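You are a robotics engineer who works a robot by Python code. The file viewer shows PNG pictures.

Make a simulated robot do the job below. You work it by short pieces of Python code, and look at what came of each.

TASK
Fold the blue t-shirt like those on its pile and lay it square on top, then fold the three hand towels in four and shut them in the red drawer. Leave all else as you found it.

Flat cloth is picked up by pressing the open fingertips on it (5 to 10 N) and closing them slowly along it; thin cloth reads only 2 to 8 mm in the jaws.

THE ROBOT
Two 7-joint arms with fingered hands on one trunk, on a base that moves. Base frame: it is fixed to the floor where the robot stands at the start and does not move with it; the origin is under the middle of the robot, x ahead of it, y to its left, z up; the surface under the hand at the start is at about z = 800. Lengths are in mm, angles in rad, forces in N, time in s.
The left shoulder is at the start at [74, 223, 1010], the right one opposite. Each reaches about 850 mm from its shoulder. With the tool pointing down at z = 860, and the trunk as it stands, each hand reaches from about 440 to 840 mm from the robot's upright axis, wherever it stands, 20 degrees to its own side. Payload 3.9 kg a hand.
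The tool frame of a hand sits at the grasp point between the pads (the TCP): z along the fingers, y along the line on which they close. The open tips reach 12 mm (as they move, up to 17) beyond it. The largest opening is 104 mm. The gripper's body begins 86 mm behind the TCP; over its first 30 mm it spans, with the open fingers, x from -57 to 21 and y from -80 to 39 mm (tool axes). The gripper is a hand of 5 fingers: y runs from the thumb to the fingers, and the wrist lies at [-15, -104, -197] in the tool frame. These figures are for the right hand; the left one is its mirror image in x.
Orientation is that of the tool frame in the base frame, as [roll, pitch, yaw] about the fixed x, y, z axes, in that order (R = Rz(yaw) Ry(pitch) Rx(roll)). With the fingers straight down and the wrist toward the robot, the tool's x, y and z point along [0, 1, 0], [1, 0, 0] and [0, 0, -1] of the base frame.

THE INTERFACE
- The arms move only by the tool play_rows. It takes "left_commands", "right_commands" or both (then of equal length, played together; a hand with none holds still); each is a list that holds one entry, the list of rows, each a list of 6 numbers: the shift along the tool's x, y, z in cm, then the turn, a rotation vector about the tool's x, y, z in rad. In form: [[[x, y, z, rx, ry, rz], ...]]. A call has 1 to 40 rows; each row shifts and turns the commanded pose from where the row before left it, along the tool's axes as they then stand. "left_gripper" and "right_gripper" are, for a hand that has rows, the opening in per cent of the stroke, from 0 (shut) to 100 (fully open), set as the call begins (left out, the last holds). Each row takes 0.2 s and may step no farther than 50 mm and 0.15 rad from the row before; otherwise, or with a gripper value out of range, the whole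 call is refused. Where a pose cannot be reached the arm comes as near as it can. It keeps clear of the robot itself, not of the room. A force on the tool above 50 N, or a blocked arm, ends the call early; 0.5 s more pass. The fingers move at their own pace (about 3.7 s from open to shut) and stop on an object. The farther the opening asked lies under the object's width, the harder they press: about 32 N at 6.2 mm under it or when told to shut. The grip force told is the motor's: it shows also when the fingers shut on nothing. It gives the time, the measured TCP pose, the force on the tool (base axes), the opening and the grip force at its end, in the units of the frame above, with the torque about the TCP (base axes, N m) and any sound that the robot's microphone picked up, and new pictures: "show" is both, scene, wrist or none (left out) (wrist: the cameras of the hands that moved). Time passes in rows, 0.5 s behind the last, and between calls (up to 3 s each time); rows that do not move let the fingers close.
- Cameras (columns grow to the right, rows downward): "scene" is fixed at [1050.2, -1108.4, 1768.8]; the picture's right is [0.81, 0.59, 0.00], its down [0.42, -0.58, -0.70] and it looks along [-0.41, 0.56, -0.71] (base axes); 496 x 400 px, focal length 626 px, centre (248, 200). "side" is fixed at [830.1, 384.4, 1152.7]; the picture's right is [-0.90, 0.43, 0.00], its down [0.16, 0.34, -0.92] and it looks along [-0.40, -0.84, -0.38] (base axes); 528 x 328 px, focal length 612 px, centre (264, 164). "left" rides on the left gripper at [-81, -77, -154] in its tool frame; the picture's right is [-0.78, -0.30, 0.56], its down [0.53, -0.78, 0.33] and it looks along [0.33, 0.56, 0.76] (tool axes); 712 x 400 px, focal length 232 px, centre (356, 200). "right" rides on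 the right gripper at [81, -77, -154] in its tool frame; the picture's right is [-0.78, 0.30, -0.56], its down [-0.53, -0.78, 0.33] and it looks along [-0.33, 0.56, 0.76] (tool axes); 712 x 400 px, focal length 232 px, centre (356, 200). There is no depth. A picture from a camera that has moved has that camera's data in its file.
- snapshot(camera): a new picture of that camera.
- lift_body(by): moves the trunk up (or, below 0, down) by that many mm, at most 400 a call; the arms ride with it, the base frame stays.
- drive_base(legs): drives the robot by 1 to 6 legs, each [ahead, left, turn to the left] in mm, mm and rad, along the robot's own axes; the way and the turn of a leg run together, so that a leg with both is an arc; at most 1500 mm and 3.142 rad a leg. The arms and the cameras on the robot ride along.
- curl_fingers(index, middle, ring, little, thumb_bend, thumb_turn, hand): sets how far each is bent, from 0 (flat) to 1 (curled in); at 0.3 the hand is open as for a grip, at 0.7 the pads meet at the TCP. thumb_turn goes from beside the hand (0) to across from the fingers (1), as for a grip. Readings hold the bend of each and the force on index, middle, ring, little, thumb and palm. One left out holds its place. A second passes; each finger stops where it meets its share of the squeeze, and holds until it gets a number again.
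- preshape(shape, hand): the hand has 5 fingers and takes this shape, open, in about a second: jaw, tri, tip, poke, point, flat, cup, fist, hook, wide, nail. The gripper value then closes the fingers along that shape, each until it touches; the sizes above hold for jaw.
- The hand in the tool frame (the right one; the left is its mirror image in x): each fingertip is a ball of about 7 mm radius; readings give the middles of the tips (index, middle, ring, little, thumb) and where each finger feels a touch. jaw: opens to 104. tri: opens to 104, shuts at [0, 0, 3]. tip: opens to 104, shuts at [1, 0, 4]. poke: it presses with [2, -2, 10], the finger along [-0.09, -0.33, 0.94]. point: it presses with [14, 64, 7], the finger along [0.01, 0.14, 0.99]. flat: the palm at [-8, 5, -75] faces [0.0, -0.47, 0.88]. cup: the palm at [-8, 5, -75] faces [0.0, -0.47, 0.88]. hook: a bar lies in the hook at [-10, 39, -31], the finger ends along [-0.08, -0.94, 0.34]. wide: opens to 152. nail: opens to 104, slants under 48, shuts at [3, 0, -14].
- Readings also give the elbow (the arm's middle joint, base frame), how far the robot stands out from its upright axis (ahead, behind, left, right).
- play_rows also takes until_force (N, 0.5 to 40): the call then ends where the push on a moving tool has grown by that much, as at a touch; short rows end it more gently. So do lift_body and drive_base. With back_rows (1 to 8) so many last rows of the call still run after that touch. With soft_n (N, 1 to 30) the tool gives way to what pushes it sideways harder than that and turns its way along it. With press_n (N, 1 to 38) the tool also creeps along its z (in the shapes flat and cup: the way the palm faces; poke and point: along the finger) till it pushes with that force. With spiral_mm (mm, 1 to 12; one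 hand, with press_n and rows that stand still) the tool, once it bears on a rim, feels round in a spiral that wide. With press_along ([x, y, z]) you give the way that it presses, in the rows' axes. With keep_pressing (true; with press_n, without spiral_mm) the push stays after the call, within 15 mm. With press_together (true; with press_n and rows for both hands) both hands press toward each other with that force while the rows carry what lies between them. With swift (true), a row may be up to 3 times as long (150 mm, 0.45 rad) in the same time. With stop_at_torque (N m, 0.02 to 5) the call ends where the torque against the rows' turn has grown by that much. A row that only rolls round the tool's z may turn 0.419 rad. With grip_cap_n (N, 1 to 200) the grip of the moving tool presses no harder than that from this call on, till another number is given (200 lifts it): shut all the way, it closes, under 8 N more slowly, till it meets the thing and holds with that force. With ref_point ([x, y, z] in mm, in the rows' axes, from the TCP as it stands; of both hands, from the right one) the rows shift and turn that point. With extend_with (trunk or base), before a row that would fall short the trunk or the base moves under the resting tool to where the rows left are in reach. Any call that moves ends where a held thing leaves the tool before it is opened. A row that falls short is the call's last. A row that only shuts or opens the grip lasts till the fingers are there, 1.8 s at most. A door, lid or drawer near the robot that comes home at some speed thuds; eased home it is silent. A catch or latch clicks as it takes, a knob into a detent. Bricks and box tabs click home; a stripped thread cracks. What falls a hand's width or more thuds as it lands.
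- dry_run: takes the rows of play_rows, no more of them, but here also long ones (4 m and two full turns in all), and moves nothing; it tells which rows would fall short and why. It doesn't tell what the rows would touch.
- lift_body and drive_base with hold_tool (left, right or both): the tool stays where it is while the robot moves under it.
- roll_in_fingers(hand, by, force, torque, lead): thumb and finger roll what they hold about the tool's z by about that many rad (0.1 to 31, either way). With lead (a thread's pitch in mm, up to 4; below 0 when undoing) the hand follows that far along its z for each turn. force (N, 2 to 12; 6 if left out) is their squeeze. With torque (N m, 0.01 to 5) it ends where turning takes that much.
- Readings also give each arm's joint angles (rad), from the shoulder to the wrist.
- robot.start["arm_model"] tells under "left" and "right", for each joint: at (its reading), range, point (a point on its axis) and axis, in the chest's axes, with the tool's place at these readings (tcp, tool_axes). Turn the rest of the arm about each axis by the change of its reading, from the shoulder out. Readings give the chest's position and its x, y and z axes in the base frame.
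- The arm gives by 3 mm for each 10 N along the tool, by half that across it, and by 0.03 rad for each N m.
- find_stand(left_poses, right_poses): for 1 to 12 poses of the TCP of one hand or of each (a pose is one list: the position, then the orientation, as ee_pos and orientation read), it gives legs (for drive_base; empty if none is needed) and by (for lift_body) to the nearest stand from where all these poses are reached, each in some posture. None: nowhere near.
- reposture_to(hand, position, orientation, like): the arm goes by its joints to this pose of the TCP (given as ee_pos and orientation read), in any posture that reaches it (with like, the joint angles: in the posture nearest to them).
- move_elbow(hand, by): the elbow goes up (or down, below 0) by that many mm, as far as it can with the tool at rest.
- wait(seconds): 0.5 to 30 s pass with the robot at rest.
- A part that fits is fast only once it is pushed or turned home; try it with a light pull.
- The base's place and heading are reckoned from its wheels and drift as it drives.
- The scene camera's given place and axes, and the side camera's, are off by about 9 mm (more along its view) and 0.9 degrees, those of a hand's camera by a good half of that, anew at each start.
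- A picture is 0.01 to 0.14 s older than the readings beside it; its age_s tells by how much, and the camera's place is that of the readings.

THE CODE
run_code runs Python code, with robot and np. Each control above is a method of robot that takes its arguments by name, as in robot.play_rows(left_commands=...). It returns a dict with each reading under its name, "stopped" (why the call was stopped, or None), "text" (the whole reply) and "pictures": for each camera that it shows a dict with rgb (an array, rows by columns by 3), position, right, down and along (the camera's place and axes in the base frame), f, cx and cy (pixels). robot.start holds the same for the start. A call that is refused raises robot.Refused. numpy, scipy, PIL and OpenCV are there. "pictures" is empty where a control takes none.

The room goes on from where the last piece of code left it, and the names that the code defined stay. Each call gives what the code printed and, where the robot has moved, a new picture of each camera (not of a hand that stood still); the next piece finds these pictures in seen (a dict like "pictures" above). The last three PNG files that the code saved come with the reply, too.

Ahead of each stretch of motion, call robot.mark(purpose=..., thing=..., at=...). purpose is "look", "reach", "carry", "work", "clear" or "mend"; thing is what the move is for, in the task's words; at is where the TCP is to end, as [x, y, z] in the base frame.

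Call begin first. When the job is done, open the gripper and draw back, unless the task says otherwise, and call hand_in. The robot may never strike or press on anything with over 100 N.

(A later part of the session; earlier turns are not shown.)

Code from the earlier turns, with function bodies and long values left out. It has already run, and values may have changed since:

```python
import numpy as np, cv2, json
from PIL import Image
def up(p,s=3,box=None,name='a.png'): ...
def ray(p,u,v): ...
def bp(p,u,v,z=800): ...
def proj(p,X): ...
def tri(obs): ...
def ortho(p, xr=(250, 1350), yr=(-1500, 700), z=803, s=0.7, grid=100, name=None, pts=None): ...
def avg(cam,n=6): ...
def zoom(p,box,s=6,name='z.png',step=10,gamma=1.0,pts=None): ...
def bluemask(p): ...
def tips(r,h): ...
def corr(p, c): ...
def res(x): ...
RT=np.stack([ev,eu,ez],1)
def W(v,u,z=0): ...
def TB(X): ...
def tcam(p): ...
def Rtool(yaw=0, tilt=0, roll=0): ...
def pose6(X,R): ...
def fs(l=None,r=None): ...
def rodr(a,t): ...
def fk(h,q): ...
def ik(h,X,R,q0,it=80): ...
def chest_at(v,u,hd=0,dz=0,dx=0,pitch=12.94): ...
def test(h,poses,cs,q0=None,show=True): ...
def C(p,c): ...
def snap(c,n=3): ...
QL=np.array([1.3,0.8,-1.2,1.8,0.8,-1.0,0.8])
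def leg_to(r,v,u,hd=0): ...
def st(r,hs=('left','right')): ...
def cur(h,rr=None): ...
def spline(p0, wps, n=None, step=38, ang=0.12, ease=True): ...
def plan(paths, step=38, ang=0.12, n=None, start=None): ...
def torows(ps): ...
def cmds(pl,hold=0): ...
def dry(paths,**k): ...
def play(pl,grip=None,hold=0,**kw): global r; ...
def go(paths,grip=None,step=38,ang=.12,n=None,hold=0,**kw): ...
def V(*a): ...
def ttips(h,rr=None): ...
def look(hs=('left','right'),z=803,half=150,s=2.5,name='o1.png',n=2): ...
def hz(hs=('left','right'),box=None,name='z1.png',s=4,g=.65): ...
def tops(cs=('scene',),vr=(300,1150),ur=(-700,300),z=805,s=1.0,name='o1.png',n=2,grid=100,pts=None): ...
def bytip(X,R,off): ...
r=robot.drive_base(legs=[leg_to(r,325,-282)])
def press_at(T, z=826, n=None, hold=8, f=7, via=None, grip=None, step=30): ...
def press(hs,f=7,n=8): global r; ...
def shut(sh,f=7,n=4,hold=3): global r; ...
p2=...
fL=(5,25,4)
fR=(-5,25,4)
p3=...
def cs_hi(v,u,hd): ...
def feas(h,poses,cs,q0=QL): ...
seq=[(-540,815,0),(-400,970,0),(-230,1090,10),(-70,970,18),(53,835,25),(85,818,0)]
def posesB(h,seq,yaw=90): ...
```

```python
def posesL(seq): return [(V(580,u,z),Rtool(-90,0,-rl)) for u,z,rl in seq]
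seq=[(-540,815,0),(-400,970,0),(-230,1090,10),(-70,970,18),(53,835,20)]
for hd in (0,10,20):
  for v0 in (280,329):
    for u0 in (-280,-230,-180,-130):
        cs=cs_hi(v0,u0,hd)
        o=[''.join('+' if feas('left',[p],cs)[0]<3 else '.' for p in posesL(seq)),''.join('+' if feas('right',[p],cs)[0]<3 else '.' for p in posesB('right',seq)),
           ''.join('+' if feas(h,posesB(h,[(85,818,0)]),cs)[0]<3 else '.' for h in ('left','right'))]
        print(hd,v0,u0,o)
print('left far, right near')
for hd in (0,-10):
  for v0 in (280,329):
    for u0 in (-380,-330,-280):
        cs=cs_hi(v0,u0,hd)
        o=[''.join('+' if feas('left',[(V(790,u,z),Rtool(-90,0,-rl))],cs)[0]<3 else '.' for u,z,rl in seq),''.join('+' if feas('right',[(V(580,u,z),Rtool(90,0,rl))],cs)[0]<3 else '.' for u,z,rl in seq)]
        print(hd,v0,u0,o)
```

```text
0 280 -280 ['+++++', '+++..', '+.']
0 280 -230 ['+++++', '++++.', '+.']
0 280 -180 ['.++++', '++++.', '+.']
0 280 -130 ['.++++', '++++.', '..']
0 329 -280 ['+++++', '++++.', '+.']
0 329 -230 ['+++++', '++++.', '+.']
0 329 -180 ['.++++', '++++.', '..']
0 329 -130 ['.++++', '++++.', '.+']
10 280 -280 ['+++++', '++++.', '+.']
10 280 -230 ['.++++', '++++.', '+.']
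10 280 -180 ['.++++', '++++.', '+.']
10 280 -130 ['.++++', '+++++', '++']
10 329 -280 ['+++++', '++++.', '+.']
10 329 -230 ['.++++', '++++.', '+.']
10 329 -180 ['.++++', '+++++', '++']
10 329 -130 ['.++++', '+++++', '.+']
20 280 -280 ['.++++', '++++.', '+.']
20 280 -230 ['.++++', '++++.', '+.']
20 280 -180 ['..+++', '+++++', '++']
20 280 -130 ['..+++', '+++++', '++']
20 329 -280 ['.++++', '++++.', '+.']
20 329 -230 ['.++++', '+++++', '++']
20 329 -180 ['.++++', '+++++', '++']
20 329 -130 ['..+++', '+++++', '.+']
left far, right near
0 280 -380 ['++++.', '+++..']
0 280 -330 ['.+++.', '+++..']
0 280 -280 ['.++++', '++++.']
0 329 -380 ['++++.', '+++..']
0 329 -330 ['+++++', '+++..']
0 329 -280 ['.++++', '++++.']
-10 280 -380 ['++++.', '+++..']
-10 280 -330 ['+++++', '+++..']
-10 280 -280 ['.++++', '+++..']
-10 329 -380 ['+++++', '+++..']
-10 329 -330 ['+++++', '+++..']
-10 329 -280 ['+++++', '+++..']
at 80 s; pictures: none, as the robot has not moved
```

```python
robot.mark(purpose="work",thing="blue t-shirt",at=W(615,-115,835).round().tolist())
ps={'left':[bytip((660,-93,826),Rtool(22,0,8),fL),bytip((632,-104,826),Rtool(22,0,10),fL)],
    'right':[bytip((738,-550,822),Rtool(0,0,8),fR),bytip((716,-550,823),Rtool(0,0,10),fR)]}
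go(ps,step=11)
robot.mark(purpose="reach",thing="blue t-shirt",at=W(572,-538,860).round().tolist())
XL,RL=cur('left');XR,RR=cur('right')
pa={'left':[(XL+V(-5,-5,45),Rtool(15,0,5)),(V(590,-300,905),Rtool(-40)),(V(573,-500,885),Rtool(-82)),(V(572,-536,860),Rtool(-90))],
    'right':[(XR+V(0,0,40),Rtool(8,0,5)),(V(760,-555,895),Rtool(45)),(V(783,-542,885),Rtool(82)),(V(785,-538,860),Rtool(90))]}
dry(pa)
```

```text
t 81.2 stopped None base [ 329. -280.] -0.3 chest [ 303. -281. 1224.]
  left tcp [ 610.9 -118.3  835. ] F [ 0.2  0.4 -0.1] w 38.2 g 0.1 ff [0.1, 0.0, 0.1, 0.0, 0.2, 0.1] q [0.85, 0.84, -1.56, 2.37, 0.4, -1.7, 1.9] elb [ 517.  174. 1067.]
  right tcp [ 692.1 -546.1  831.2] F [-0.1  0.2 -0.2] w 37.5 g 0.0 ff [0.1, 0.0, 0.0, 0.0, 0.0, 0.0] q [0.26, 1.0, -0.65, 2.14, 0.57, -1.28, 0.86] elb [ 404. -772. 1046.]
  > left joints allow a turn about the tool's z of: [1.396, -1.047]
  > right joints allow a turn about the tool's z of: [0.873, -3.84]
19 rows: left hand would fall short: row 3, 4 (row 3: joint 4 at its end (1 is at the shoulder); short by 5.0 mm and 0.052 rad; another posture of the arm reaches the last pose; with extend_with the robot looks for a place from which the rows are in reach)
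left fingertips at the last pose, as now bent (base frame): [[631.0, -485.0, 855.0], [648.0, -483.0, 855.0], [665.0, -482.0, 859.0], [680.0, -482.0, 871.0], [631.0, -433.0, 856.0]]
right fingertips at the last pose, as now bent (base frame): [[836.0, -411.0, 855.0], [853.0, -409.0, 855.0], [870.0, -406.0, 859.0], [885.0, -403.0, 872.0], [849.0, -462.0, 856.0]]
at 81 s; pictures: scene, right, left, side
```

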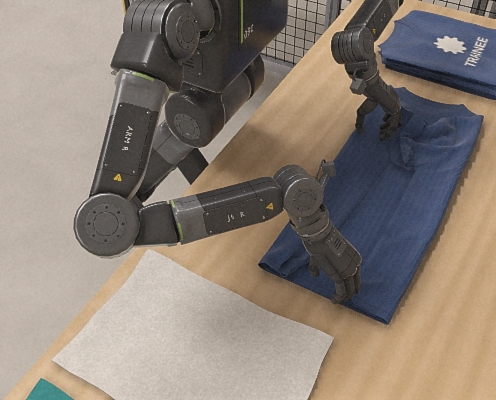

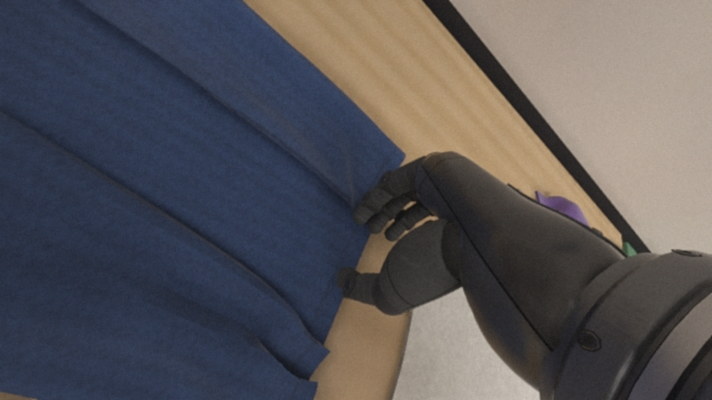

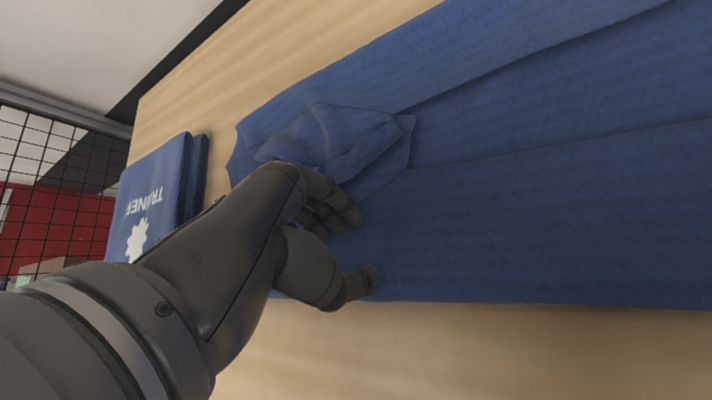

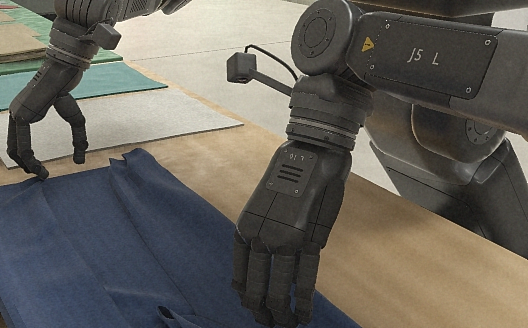

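```python
a=snap('left',3);sc=snap('scene',4)
zoom(sc,(370,80,496,190),10,'z1.png',gamma=.55)
zoom(a,(220,80,440,240),6,'z2.png',gamma=.55)
Image.fromarray((255*(np.hstack([ortho(a,(540,850),(-200,150),815,2,50,pts=ttips('left')),ortho(sc,(540,850),(-200,150),815,2,50,pts=ttips('left'))])/255.)**.6).astype('uint8')).save('o1.png')
```

```text
at 81 s; pictures: z1.png, z2.png, o1.png
```

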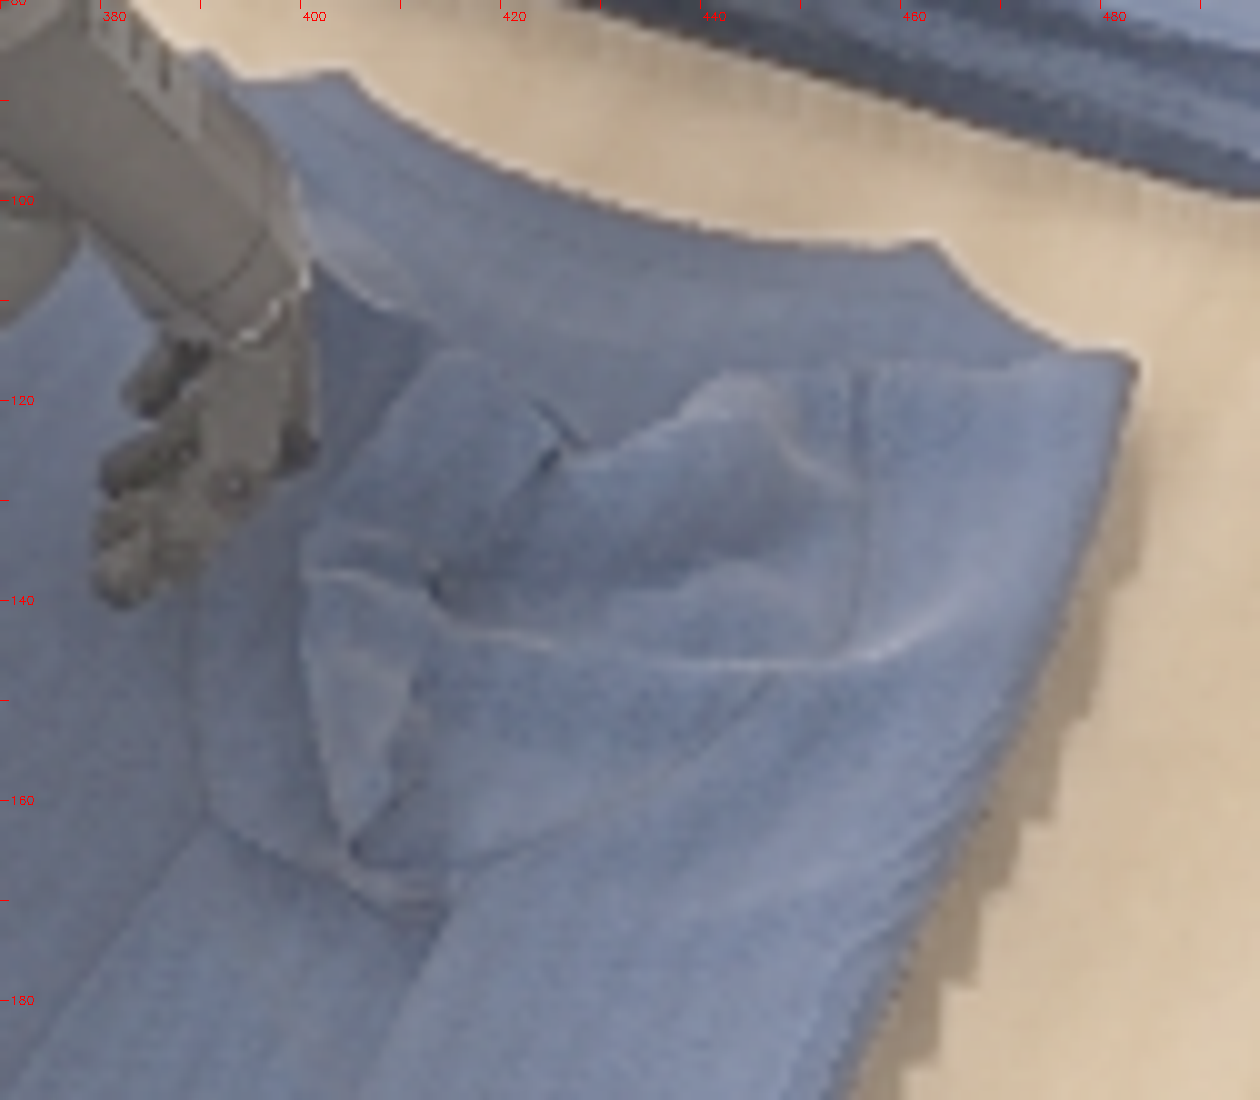

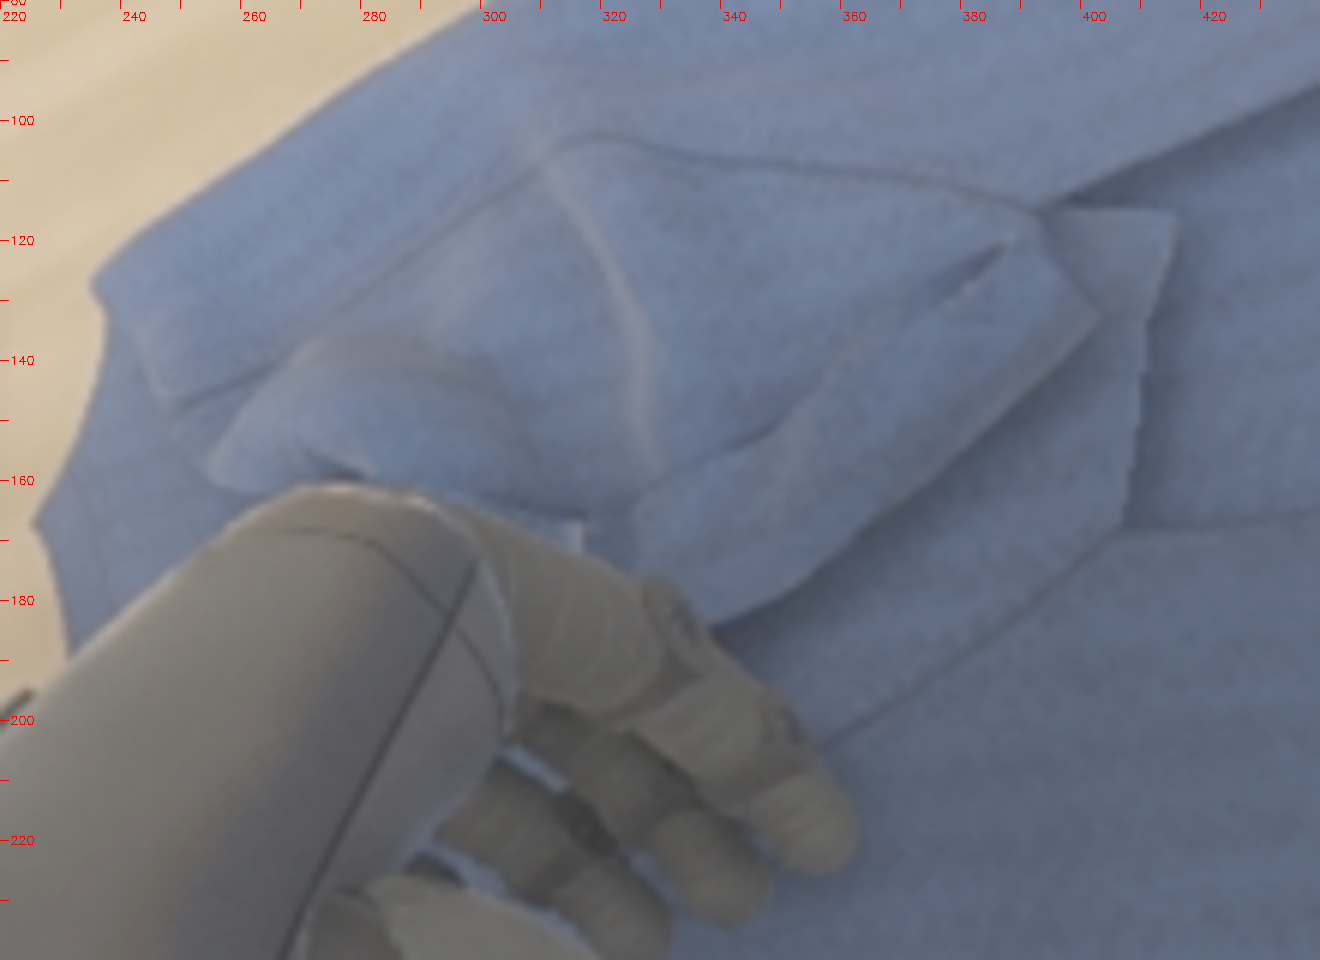

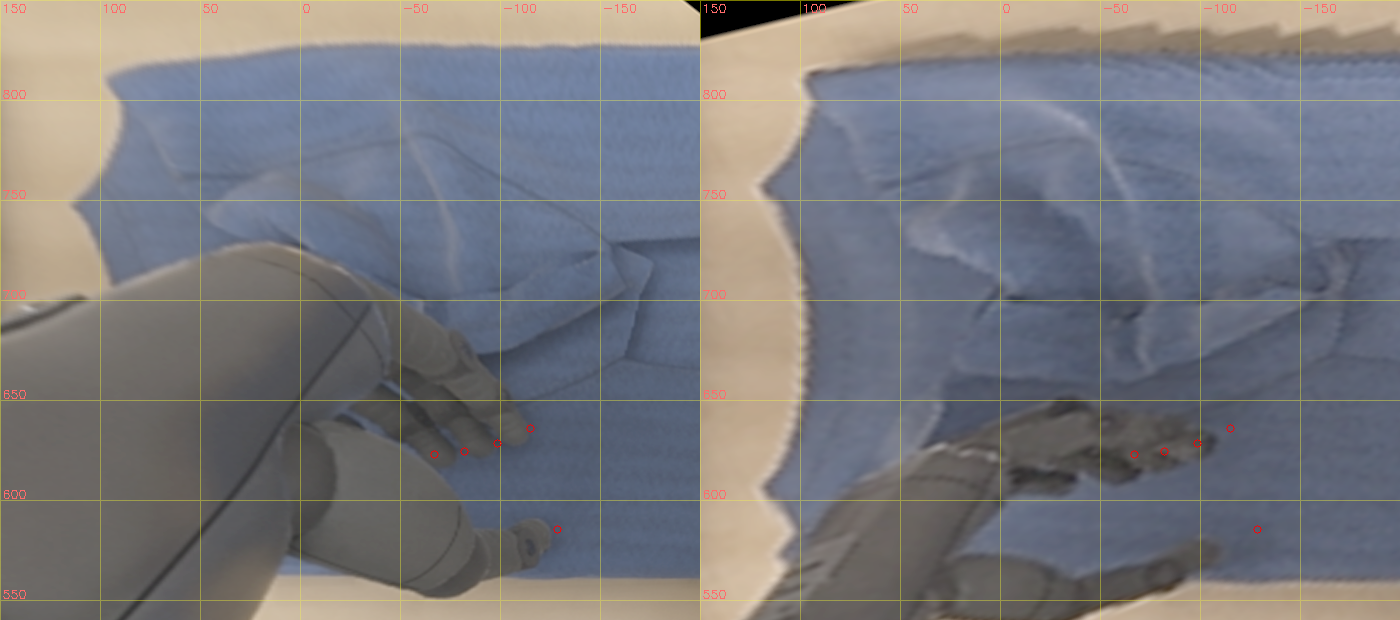

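```python
robot.mark(purpose="reach",thing="blue t-shirt",at=W(572,-538,855).round().tolist())
pa={'left':[(XL+V(10,-15,35),Rtool(8,0,5)),(V(600,-310,895),Rtool(-42)),(V(573,-500,882),Rtool(-82)),(V(572,-536,858),Rtool(-90))],
    'right':[(XR+V(0,0,35),Rtool(8,0,5)),(V(760,-555,890),Rtool(45)),(V(783,-542,882),Rtool(82)),(V(785,-538,858),Rtool(90))]}
q=dry(pa)
if 'every row' in q['text']:
    go(pa,grip=30)
    L_=look(half=120,s=3,z=806)
```

```text
19 rows: every row is in reach
left fingertips at the last pose, as now bent (base frame): [[631.0, -485.0, 852.0], [648.0, -483.0, 852.0], [665.0, -482.0, 856.0], [680.0, -482.0, 868.0], [631.0, -433.0, 854.0]]
right fingertips at the last pose, as now bent (base frame): [[836.0, -411.0, 853.0], [853.0, -409.0, 853.0], [870.0, -405.0, 857.0], [885.0, -402.0, 870.0], [849.0, -461.0, 854.0]]
t 86.1 stopped None base [ 329. -280.] -0.3 chest [ 304. -283. 1224.]
  left tcp [ 571.6 -534.8  855.9] F [ 0.4 -0.3  0.5] w 29.2 g 0.0 ff [0.1, 0.0, 0.1, 0.0, 0.1, 0.1] q [1.02, -0.15, -1.61, 1.57, 0.91, -0.97, 0.18] elb [ 614. -126. 1052.]
  right tcp [ 784.9 -537.6  857.2] F [-0.2  0.2 -0.4] w 30.6 g 0.0 ff [0.0, 0.0, 0.0, 0.1, 0.0, 0.0] q [0.74, 0.81, -0.77, 1.41, 1.63, -1.38, -1.26] elb [ 511. -731. 1059.]
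  > left joints allow a turn about the tool's z of: [0.873, -0.873]
  > right joints allow a turn about the tool's z of: [2.443, -2.094]
at 86 s; pictures: scene, right, left, side, o1.png
```

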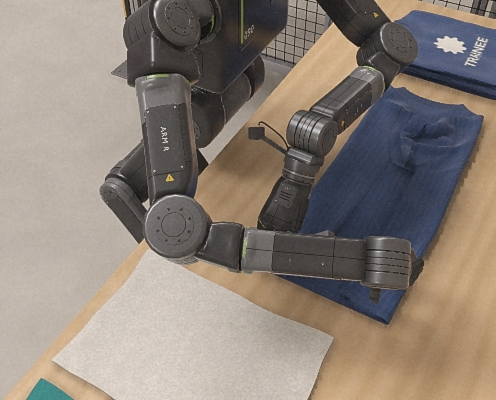

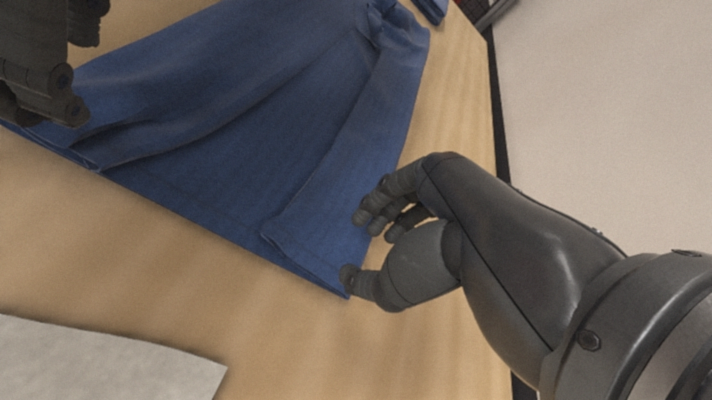

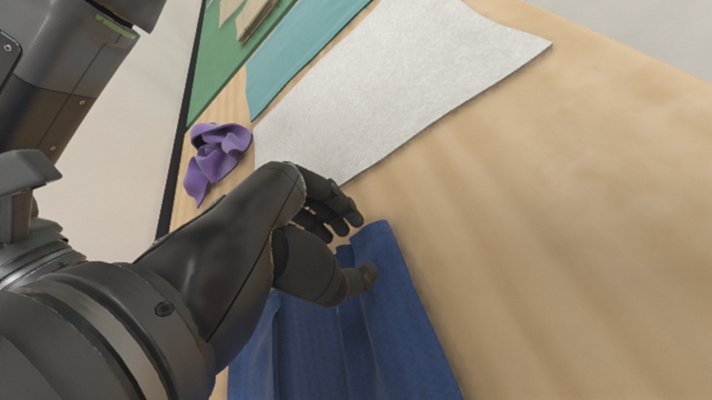

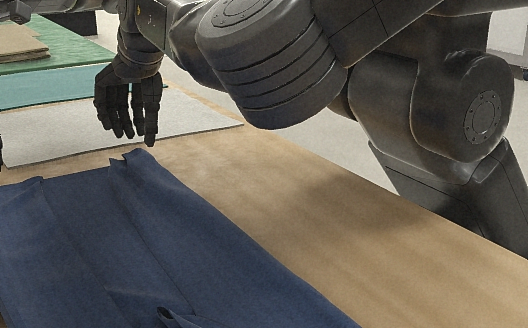

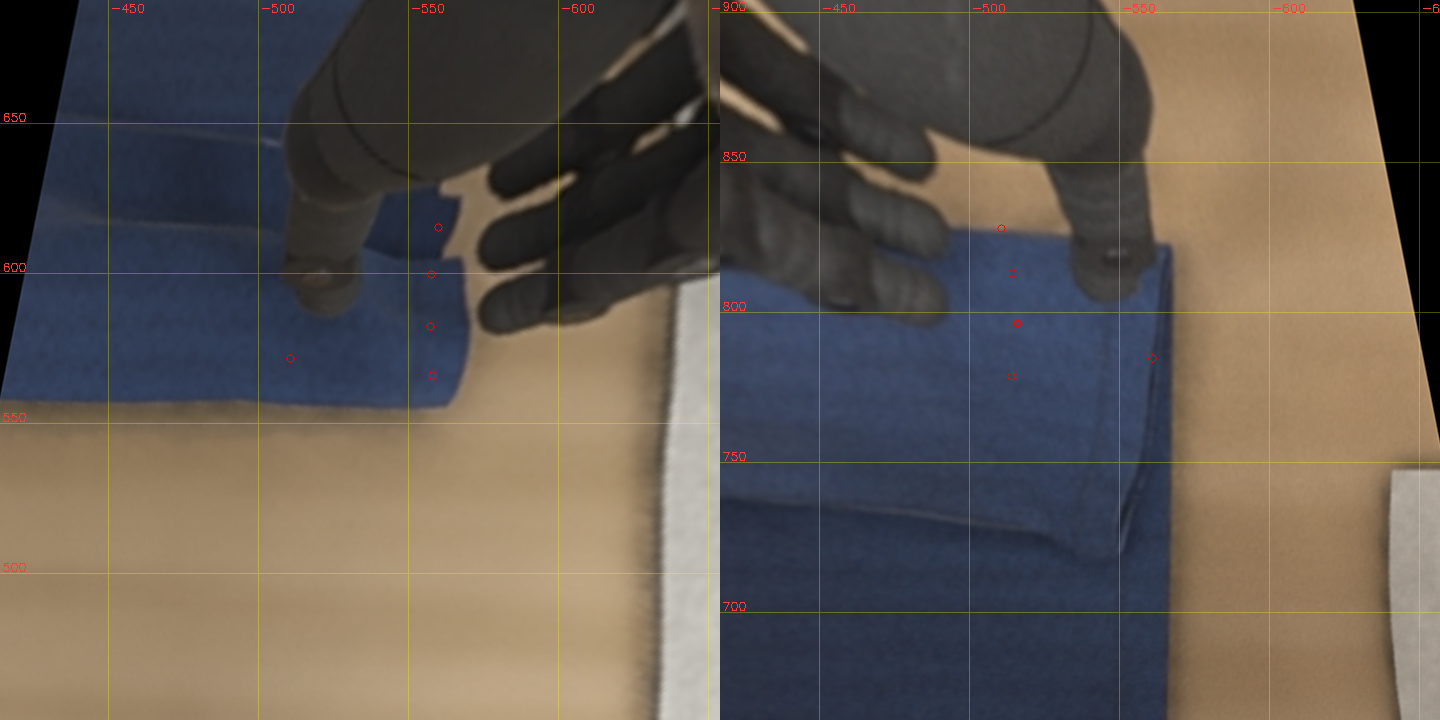

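```python
robot.mark(purpose="reach",thing="blue t-shirt",at=W(574,-530,816).round().tolist())
press_at({'left':(574,-530,Rtool(-90)),'right':(790,-532,Rtool(90))},z=824)
press(['left','right'],f=8,n=6)
shut({'left':-13,'right':13},f=8,n=5)
print(ttips('left').round(1),ttips('right').round(1))
hz()
```

```text
t 87.0 stopped None base [ 329. -280.] -0.3 chest [ 304. -283. 1225.]
  left tcp [ 573.8 -529.9  824.3] F [ 0.5 -0.4  0.8] w 29.2 g 0.0 ff [0.0, 0.0, 0.0, 0.1, 0.1, 0.0] q [0.92, -0.14, -1.6, 1.52, 0.85, -0.96, 0.1] elb [ 597. -121. 1028.]
  right tcp [ 789.4 -532.3  823.3] F [-0.1  0.2  0.2] w 30.6 g 0.1 ff [0.1, 0.0, 0.0, 0.0, 0.1, 0.0] q [0.72, 0.76, -0.78, 1.34, 1.6, -1.33, -1.32] elb [ 513. -720. 1047.]
  > left joints allow a turn about the tool's z of: [0.873, -0.873]
  > right joints allow a turn about the tool's z of: [2.443, -1.92]
t 88.7 stopped None base [ 329. -280.] -0.3 chest [ 303. -282. 1225.]
  left tcp [ 573.  -530.6  816.4] F [2.  0.  6.7] w 30.6 g 0.1 ff [0.0, 0.1, 0.0, 0.1, 0.1, 0.0] q [0.91, -0.14, -1.61, 1.5, 0.84, -0.93, 0.09] elb [ 593. -121. 1024.]
  right tcp [ 790.3 -531.8  815.3] F [-1.5 -1.   7.4] w 33.1 g 5.0 ff [0.1, 0.0, 0.0, 0.0, 0.0, 0.1] q [0.71, 0.75, -0.79, 1.31, 1.6, -1.32, -1.34] elb [ 513. -717. 1044.]
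  > left joints allow a turn about the tool's z of: [0.873, -0.873]
  > right joints allow a turn about the tool's z of: [2.269, -1.92]
t 91.2 stopped None base [ 329. -280.] -0.3 chest [ 302. -282. 1225.]
  left tcp [ 572.4 -518.5  815.2] F [-0.4 -1.9  8. ] w 5.5 g 31.9 ff [0.0, 0.0, 0.1, 0.0, 0.0, 0.0] q [0.9, -0.1, -1.61, 1.54, 0.84, -0.93, 0.09] elb [ 595. -108. 1022.]
  right tcp [ 789.8 -518.2  814.2] F [-2.2 -0.8  8.6] w 6.4 g 31.9 ff [0.0, 0.1, 0.0, 0.0, 0.0, 0.1] q [0.71, 0.74, -0.79, 1.33, 1.58, -1.31, -1.32] elb [ 516. -712. 1041.]
  > left joints allow a turn about the tool's z of: [1.047, -0.873]
  > right joints allow a turn about the tool's z of: [2.269, -1.92]
[[ 565.6 -531.2  810.8]
 [ 582.4 -525.7  813.1]
 [ 600.6 -523.6  815.4]
 [ 616.3 -526.3  827.6]
 [ 570.  -520.4  819.3]] [[ 785.5 -508.1  811.6]
 [ 801.4 -506.7  810.6]
 [ 816.5 -511.3  814.9]
 [ 832.8 -510.5  826.7]
 [ 793.8 -515.1  817.4]]
at 92 s; pictures: scene, right, left, side, z1.png
```

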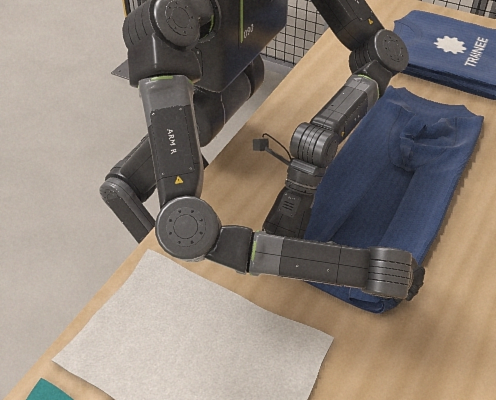

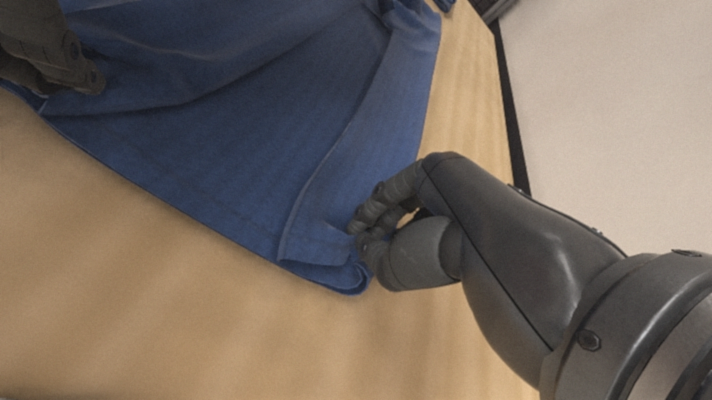

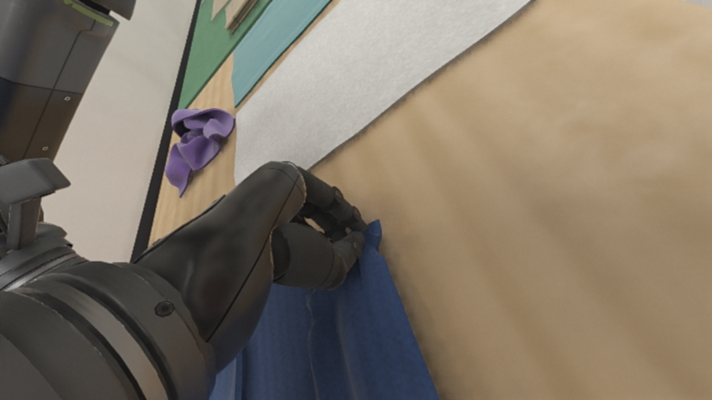

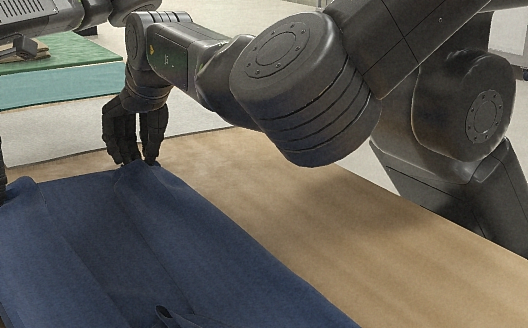

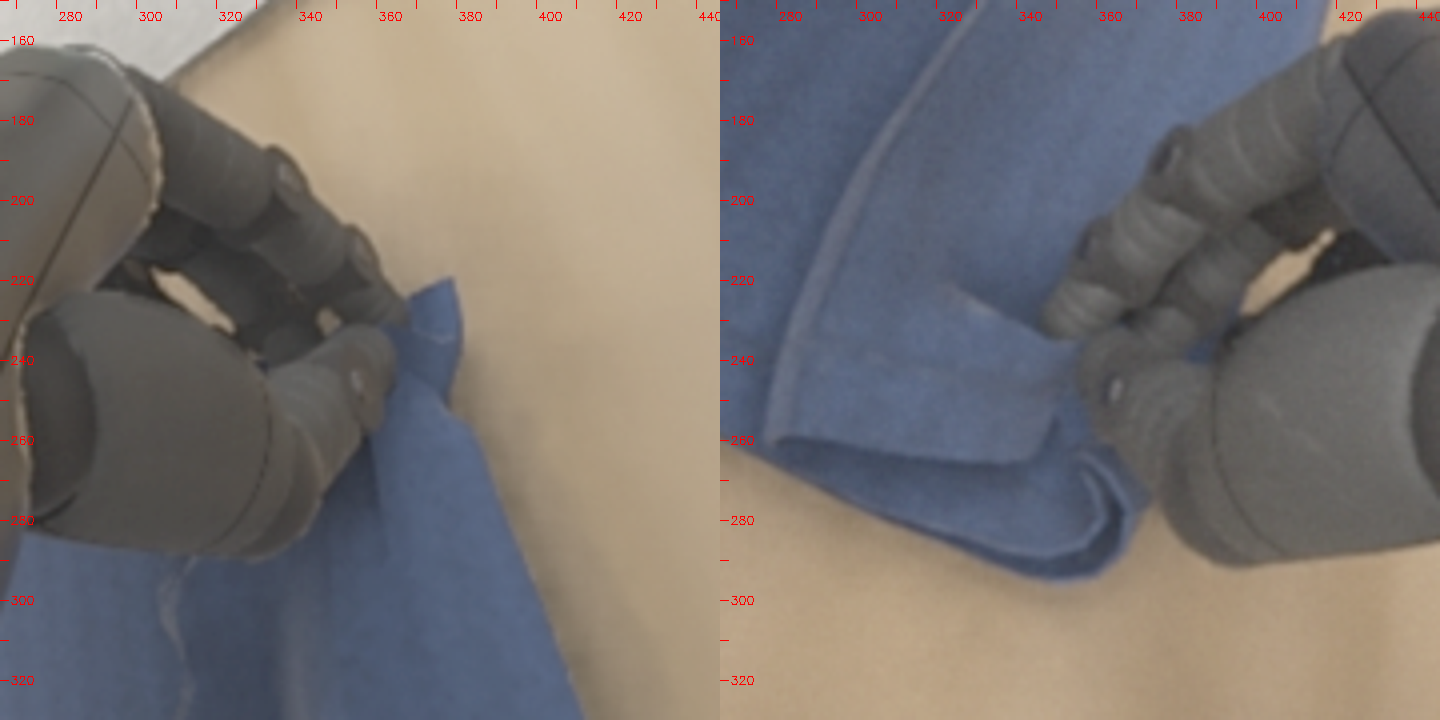

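```python
robot.mark(purpose="work",thing="blue t-shirt",at=W(790,55,835).round().tolist())
p1={'left':[(V(572.5,-505,842),Rtool(-90)),(V(572.5,-475,878),Rtool(-90))],'right':[(V(790,-505,842),Rtool(90)),(V(790,-475,878),Rtool(90))]}
go(p1,step=20)
print(ttips('left').round(1),ttips('right').round(1))
Image.fromarray(np.hstack([zoom(avg('left',2),(200,100,500,400),2.4,None,gamma=.55),zoom(avg('right',2),(150,100,450,400),2.4,None,gamma=.55)])).save('z2.png')
zoom(avg('side',3),(0,90,260,290),5,'z1.png',gamma=.55)
```

```text
t 93.7 stopped None base [ 329. -280.] -0.3 chest [ 304. -282. 1225.]
  left tcp [ 573.7 -473.6  873.9] F [0.2 0.1 0. ] w 1.6 g 31.6 ff [0.0, 0.0, 0.1, 0.0, 0.1, 0.0] q [0.99, 0.02, -1.54, 1.79, 0.89, -1.08, 0.17] elb [ 615.  -70. 1042.]
  right tcp [ 790.2 -475.3  872.6] F [-0.5  0.4  0. ] w 2.8 g 31.6 ff [0.1, 0.0, 0.0, 0.0, 0.0, 0.0] q [0.78, 0.72, -0.8, 1.48, 1.55, -1.37, -1.1] elb [ 533. -707. 1052.]
  > left joints allow a turn about the tool's z of: [1.571, -1.222]
  > right joints allow a turn about the tool's z of: [2.443, -2.269]
[[ 566.1 -484.7  868.7]
 [ 583.1 -481.   871. ]
 [ 602.7 -476.   873.6]
 [ 616.3 -478.   885.6]
 [ 571.2 -476.4  875.6]] [[ 785.8 -464.6  868.3]
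 [ 802.6 -464.8  867.1]
 [ 817.5 -471.3  873. ]
 [ 831.8 -470.2  884.5]
 [ 793.2 -472.3  875. ]]
at 94 s; pictures: scene, right, left, side, z2.png, z1.png
```

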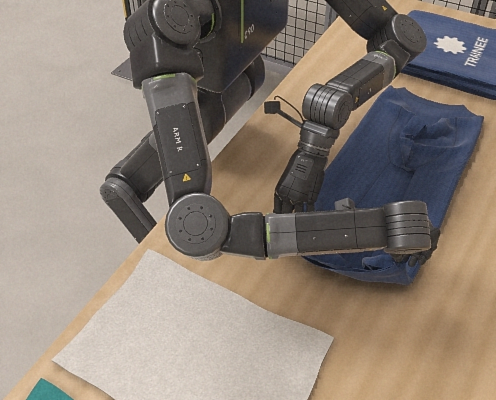

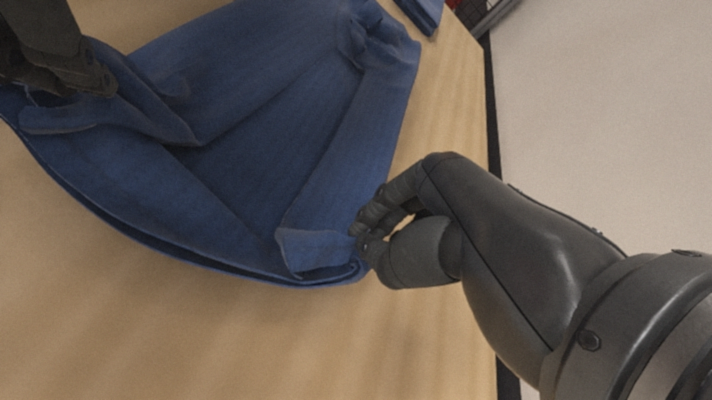

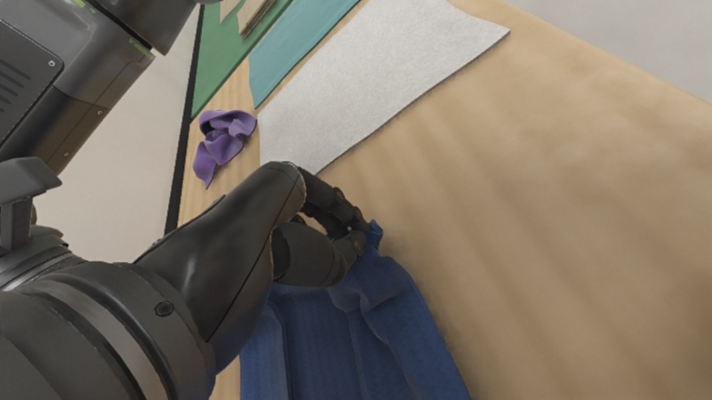

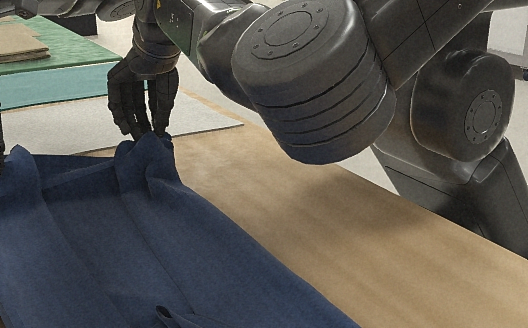

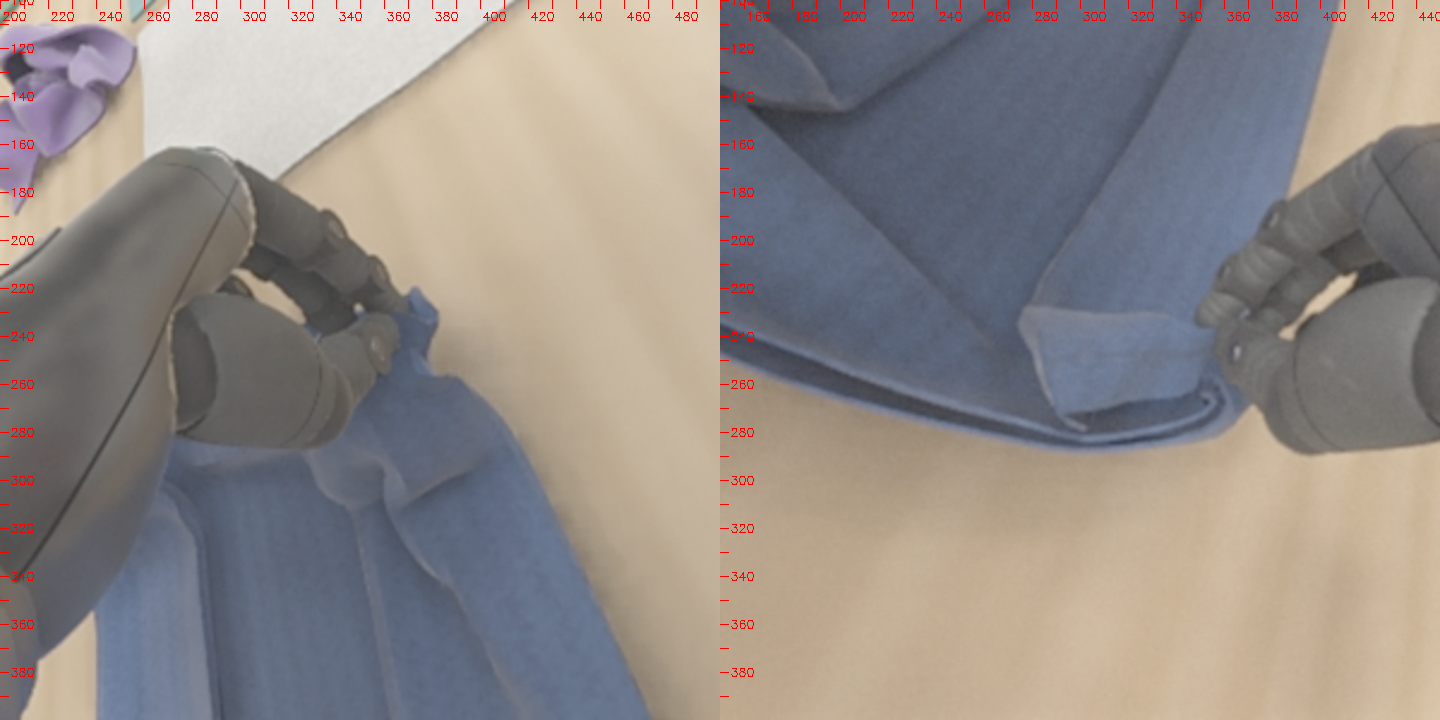

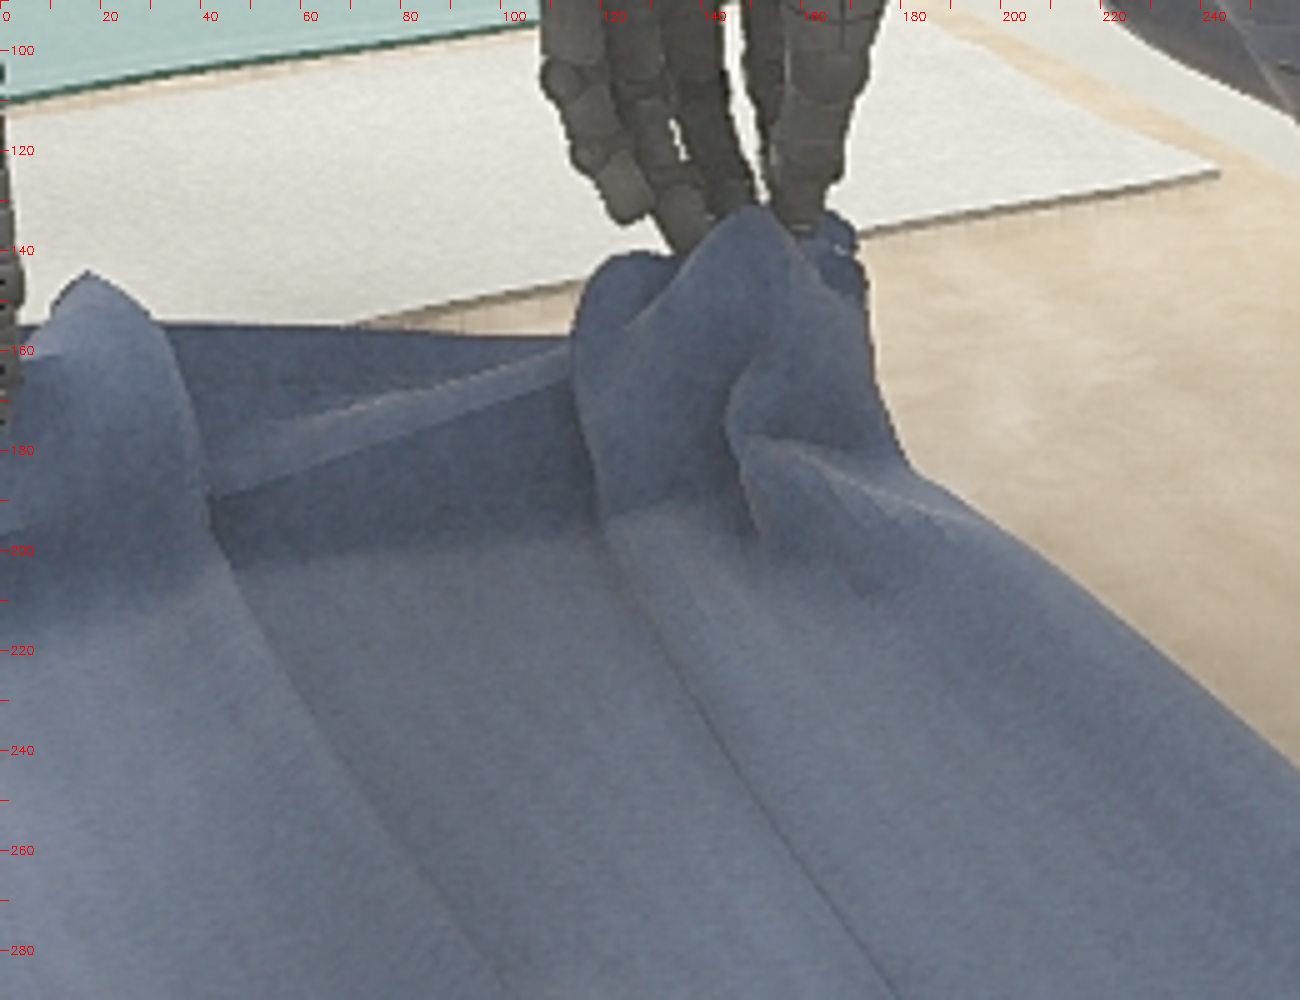

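```python
def both(seq,vl=572.5,vr=797):
    return {'left':[(V(vl,u,z),Rtool(-90,0,-rl)) for u,z,rl in seq],'right':[(V(vr,u,z),Rtool(90,0,rl)) for u,z,rl in seq]}
s1=[(-400,965,0),(-310,1045,4),(-230,1085,8)];s2=[(-150,1040,12),(-60,955,18),(50,842,22)]
dry(both(s1+s2),step=30)
go(both(s1),step=30)
```

```text
27 rows: right hand would fall short: row 20, 21, 22, 23, 24, 25, 26, 27 (row 20: joint 2 at its end (1 is at the shoulder); short by 6.0 mm and 0.0 rad; no clear posture reaches the last pose from here; it does with the base 0.0 mm ahead and 200.0 to the left and the trunk moved by -150.0; with extend_with the robot looks for a place from which the rows are in reach)
left fingertips at the last pose, as now bent (base frame): [[556.0, 107.0, 839.0], [573.0, 114.0, 839.0], [590.0, 122.0, 840.0], [605.0, 127.0, 852.0], [560.0, 118.0, 843.0]]
right fingertips at the last pose, as now bent (base frame): [[777.0, 156.0, 834.0], [794.0, 158.0, 833.0], [809.0, 156.0, 840.0], [824.0, 164.0, 851.0], [786.0, 153.0, 842.0]]
t 97.5 stopped None base [ 329. -280.] -0.3 chest [ 305. -279. 1224.]
  left tcp [ 573.7 -228.6 1083.8] F [ 0.4 -0.1 -0.5] w 0.7 g 31.4 ff [0.0, 0.1, 0.0, 0.0, 0.0, 0.0] q [1.18, 0.85, -0.94, 2.46, 1.67, -1.19, -0.03] elb [ 558.  179. 1145.]
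  right tcp [ 796.5 -228.7 1084.4] F [-0.3  0.3 -0.5] w 2.5 g 31.9 ff [0.1, 0.1, 0.0, 0.0, 0.0, 0.1] q [1.34, 0.14, -0.96, 1.38, 1.42, -1.61, -0.44] elb [ 663. -533. 1158.]
  > left joints allow a turn about the tool's z of: [3.491, 0.0]
  > right joints allow a turn about the tool's z of: [2.967, -1.047]
at 98 s; pictures: scene, right, left, side
```

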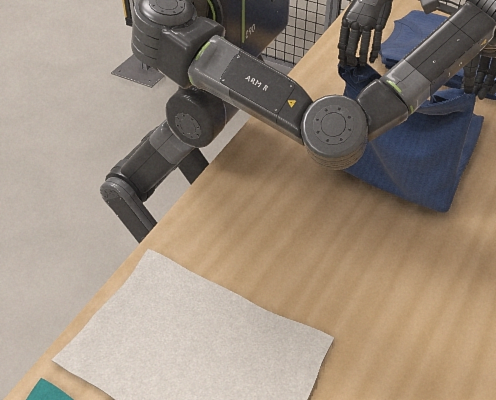

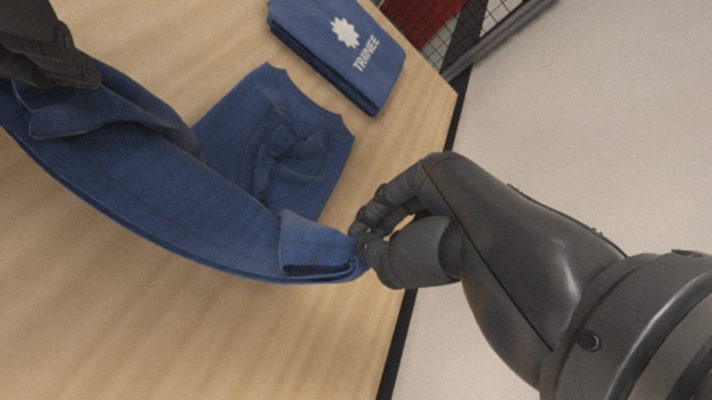

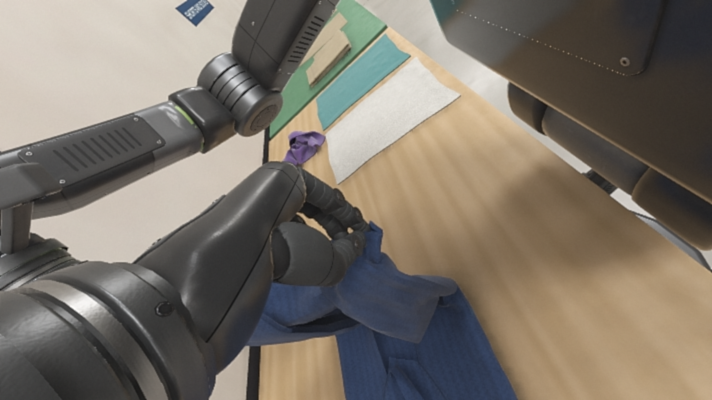

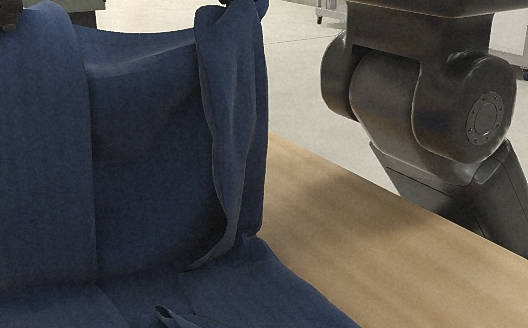

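```python
cs=cs_hi(322,-195,18)
for h in ('left','right'):
    w,qs,el=feas(h,[cur(h)]+both(s2)[h],cs,np.array(r[h+'_joint angles']));print(h,w,qs.round(2),el.round())
print(fs([pose6(W(*X),R) for X,R in both(s2)['left']],[pose6(W(*X),R) for X,R in both(s2)['right']]))
r=robot.drive_base(legs=[leg_to(r,322,-195,18)],hold_tool='both');st(r)
dry(both(s2),step=30)
```

```text
left 0.12454048863240771 [[ 1.29  0.24 -1.16  2.11  1.55 -1.22 -0.08]
 [ 1.11  0.54 -1.11  2.2   1.64 -1.16 -0.37]
 [ 0.82  0.84 -1.05  2.09  1.83 -1.08 -0.93]
 [ 0.6   0.94 -1.    1.7   2.07 -1.18 -1.58]] [[ 544.  175. 1139.]
 [ 468.  249. 1100.]
 [ 360.  297. 1072.]
 [ 305.  302. 1058.]]
right 0.3521596950074435 [[ 1.16  0.75 -0.75  1.8   1.54 -1.66 -0.35]
 [ 1.18  0.54 -0.9   1.68  1.37 -1.62 -0.28]
 [ 1.16  0.26 -1.07  1.38  1.18 -1.52 -0.29]
 [ 1.16 -0.21 -1.18  0.6   1.08 -1.25 -0.53]] [[ 690. -534. 1137.]
 [ 709. -465. 1124.]
 [ 707. -374. 1104.]
 [ 654. -229. 1103.]]
([[0.0, 225.0, 0.0], [0.0, 0.0, 0.262]], 0.0)
t 106.1 stopped None base [ 323. -195.] 18.6 chest [ 299. -203. 1224.]
  left tcp [ 572.9 -227.4 1084. ] F [ 0.3  0.5 -0.4] w 0.0 g 31.8 ff [0.1, 0.0, 0.0, 0.0, 0.0, 0.1] q [1.29, 0.24, -1.16, 2.12, 1.56, -1.22, -0.09] elb [ 540.  178. 1138.]
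  right tcp [ 796.5 -226.4 1084.6] F [-0.1  0.2  0. ] w 2.5 g 32.1 ff [0.1, 0.0, 0.0, 0.0, 0.0, 0.1] q [1.16, 0.76, -0.74, 1.8, 1.56, -1.66, -0.34] elb [ 695. -532. 1137.]
14 rows: every row is in reach
left fingertips at the last pose, as now bent (base frame): [[555.0, 108.0, 840.0], [573.0, 116.0, 840.0], [589.0, 125.0, 842.0], [604.0, 129.0, 854.0], [559.0, 119.0, 844.0]]
right fingertips at the last pose, as now bent (base frame): [[778.0, 158.0, 834.0], [795.0, 160.0, 833.0], [810.0, 158.0, 840.0], [825.0, 165.0, 851.0], [786.0, 155.0, 842.0]]
at 107 s; pictures: scene, side
```

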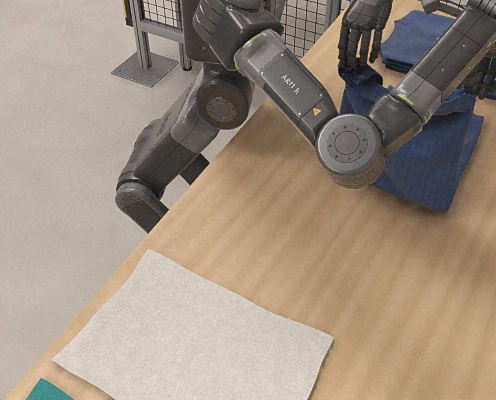

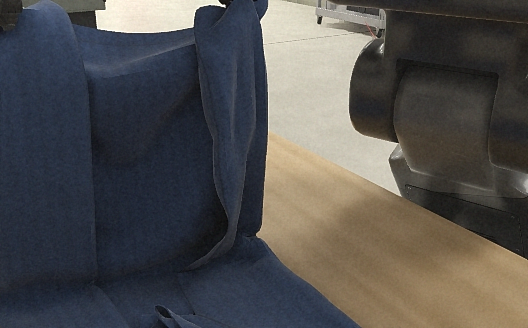

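```python
s2=[(-150,1035,12),(-55,945,18),(48,848,22)]
go(both(s2,574,797),step=28)
L_=tops(('scene','left','right'),vr=(450,900),ur=(-300,200),z=815,s=1.0,grid=50)
zoom(avg('scene',3),(330,50,496,230),6,'z1.png',gamma=.6)
```

```text
t 115.0 stopped None base [ 323. -195.] 18.6 chest [ 298. -200. 1224.]
  left tcp [572.9  49.2 848.1] F [ 1.   0.4 -0.2] w 0.0 g 32.0 ff [0.0, 0.0, 0.0, 0.0, 0.1, 0.0] q [0.6, 0.92, -0.98, 1.71, 2.05, -1.2, -1.54] elb [ 302.  301. 1054.]
  right tcp [796.7  49.7 847.6] F [-0.6 -0.  -0.3] w 2.5 g 32.2 ff [0.0, 0.1, 0.1, 0.0, 0.0, 0.1] q [1.2, -0.15, -1.31, 0.69, 1.21, -1.23, -0.46] elb [ 669. -241. 1109.]
  > left joints allow a turn about the tool's z of: [2.094, -0.873]
  > right joints allow a turn about the tool's z of: [1.396, -0.175]
at 115 s; pictures: scene, right, left, side, o1.png, z1.png
```

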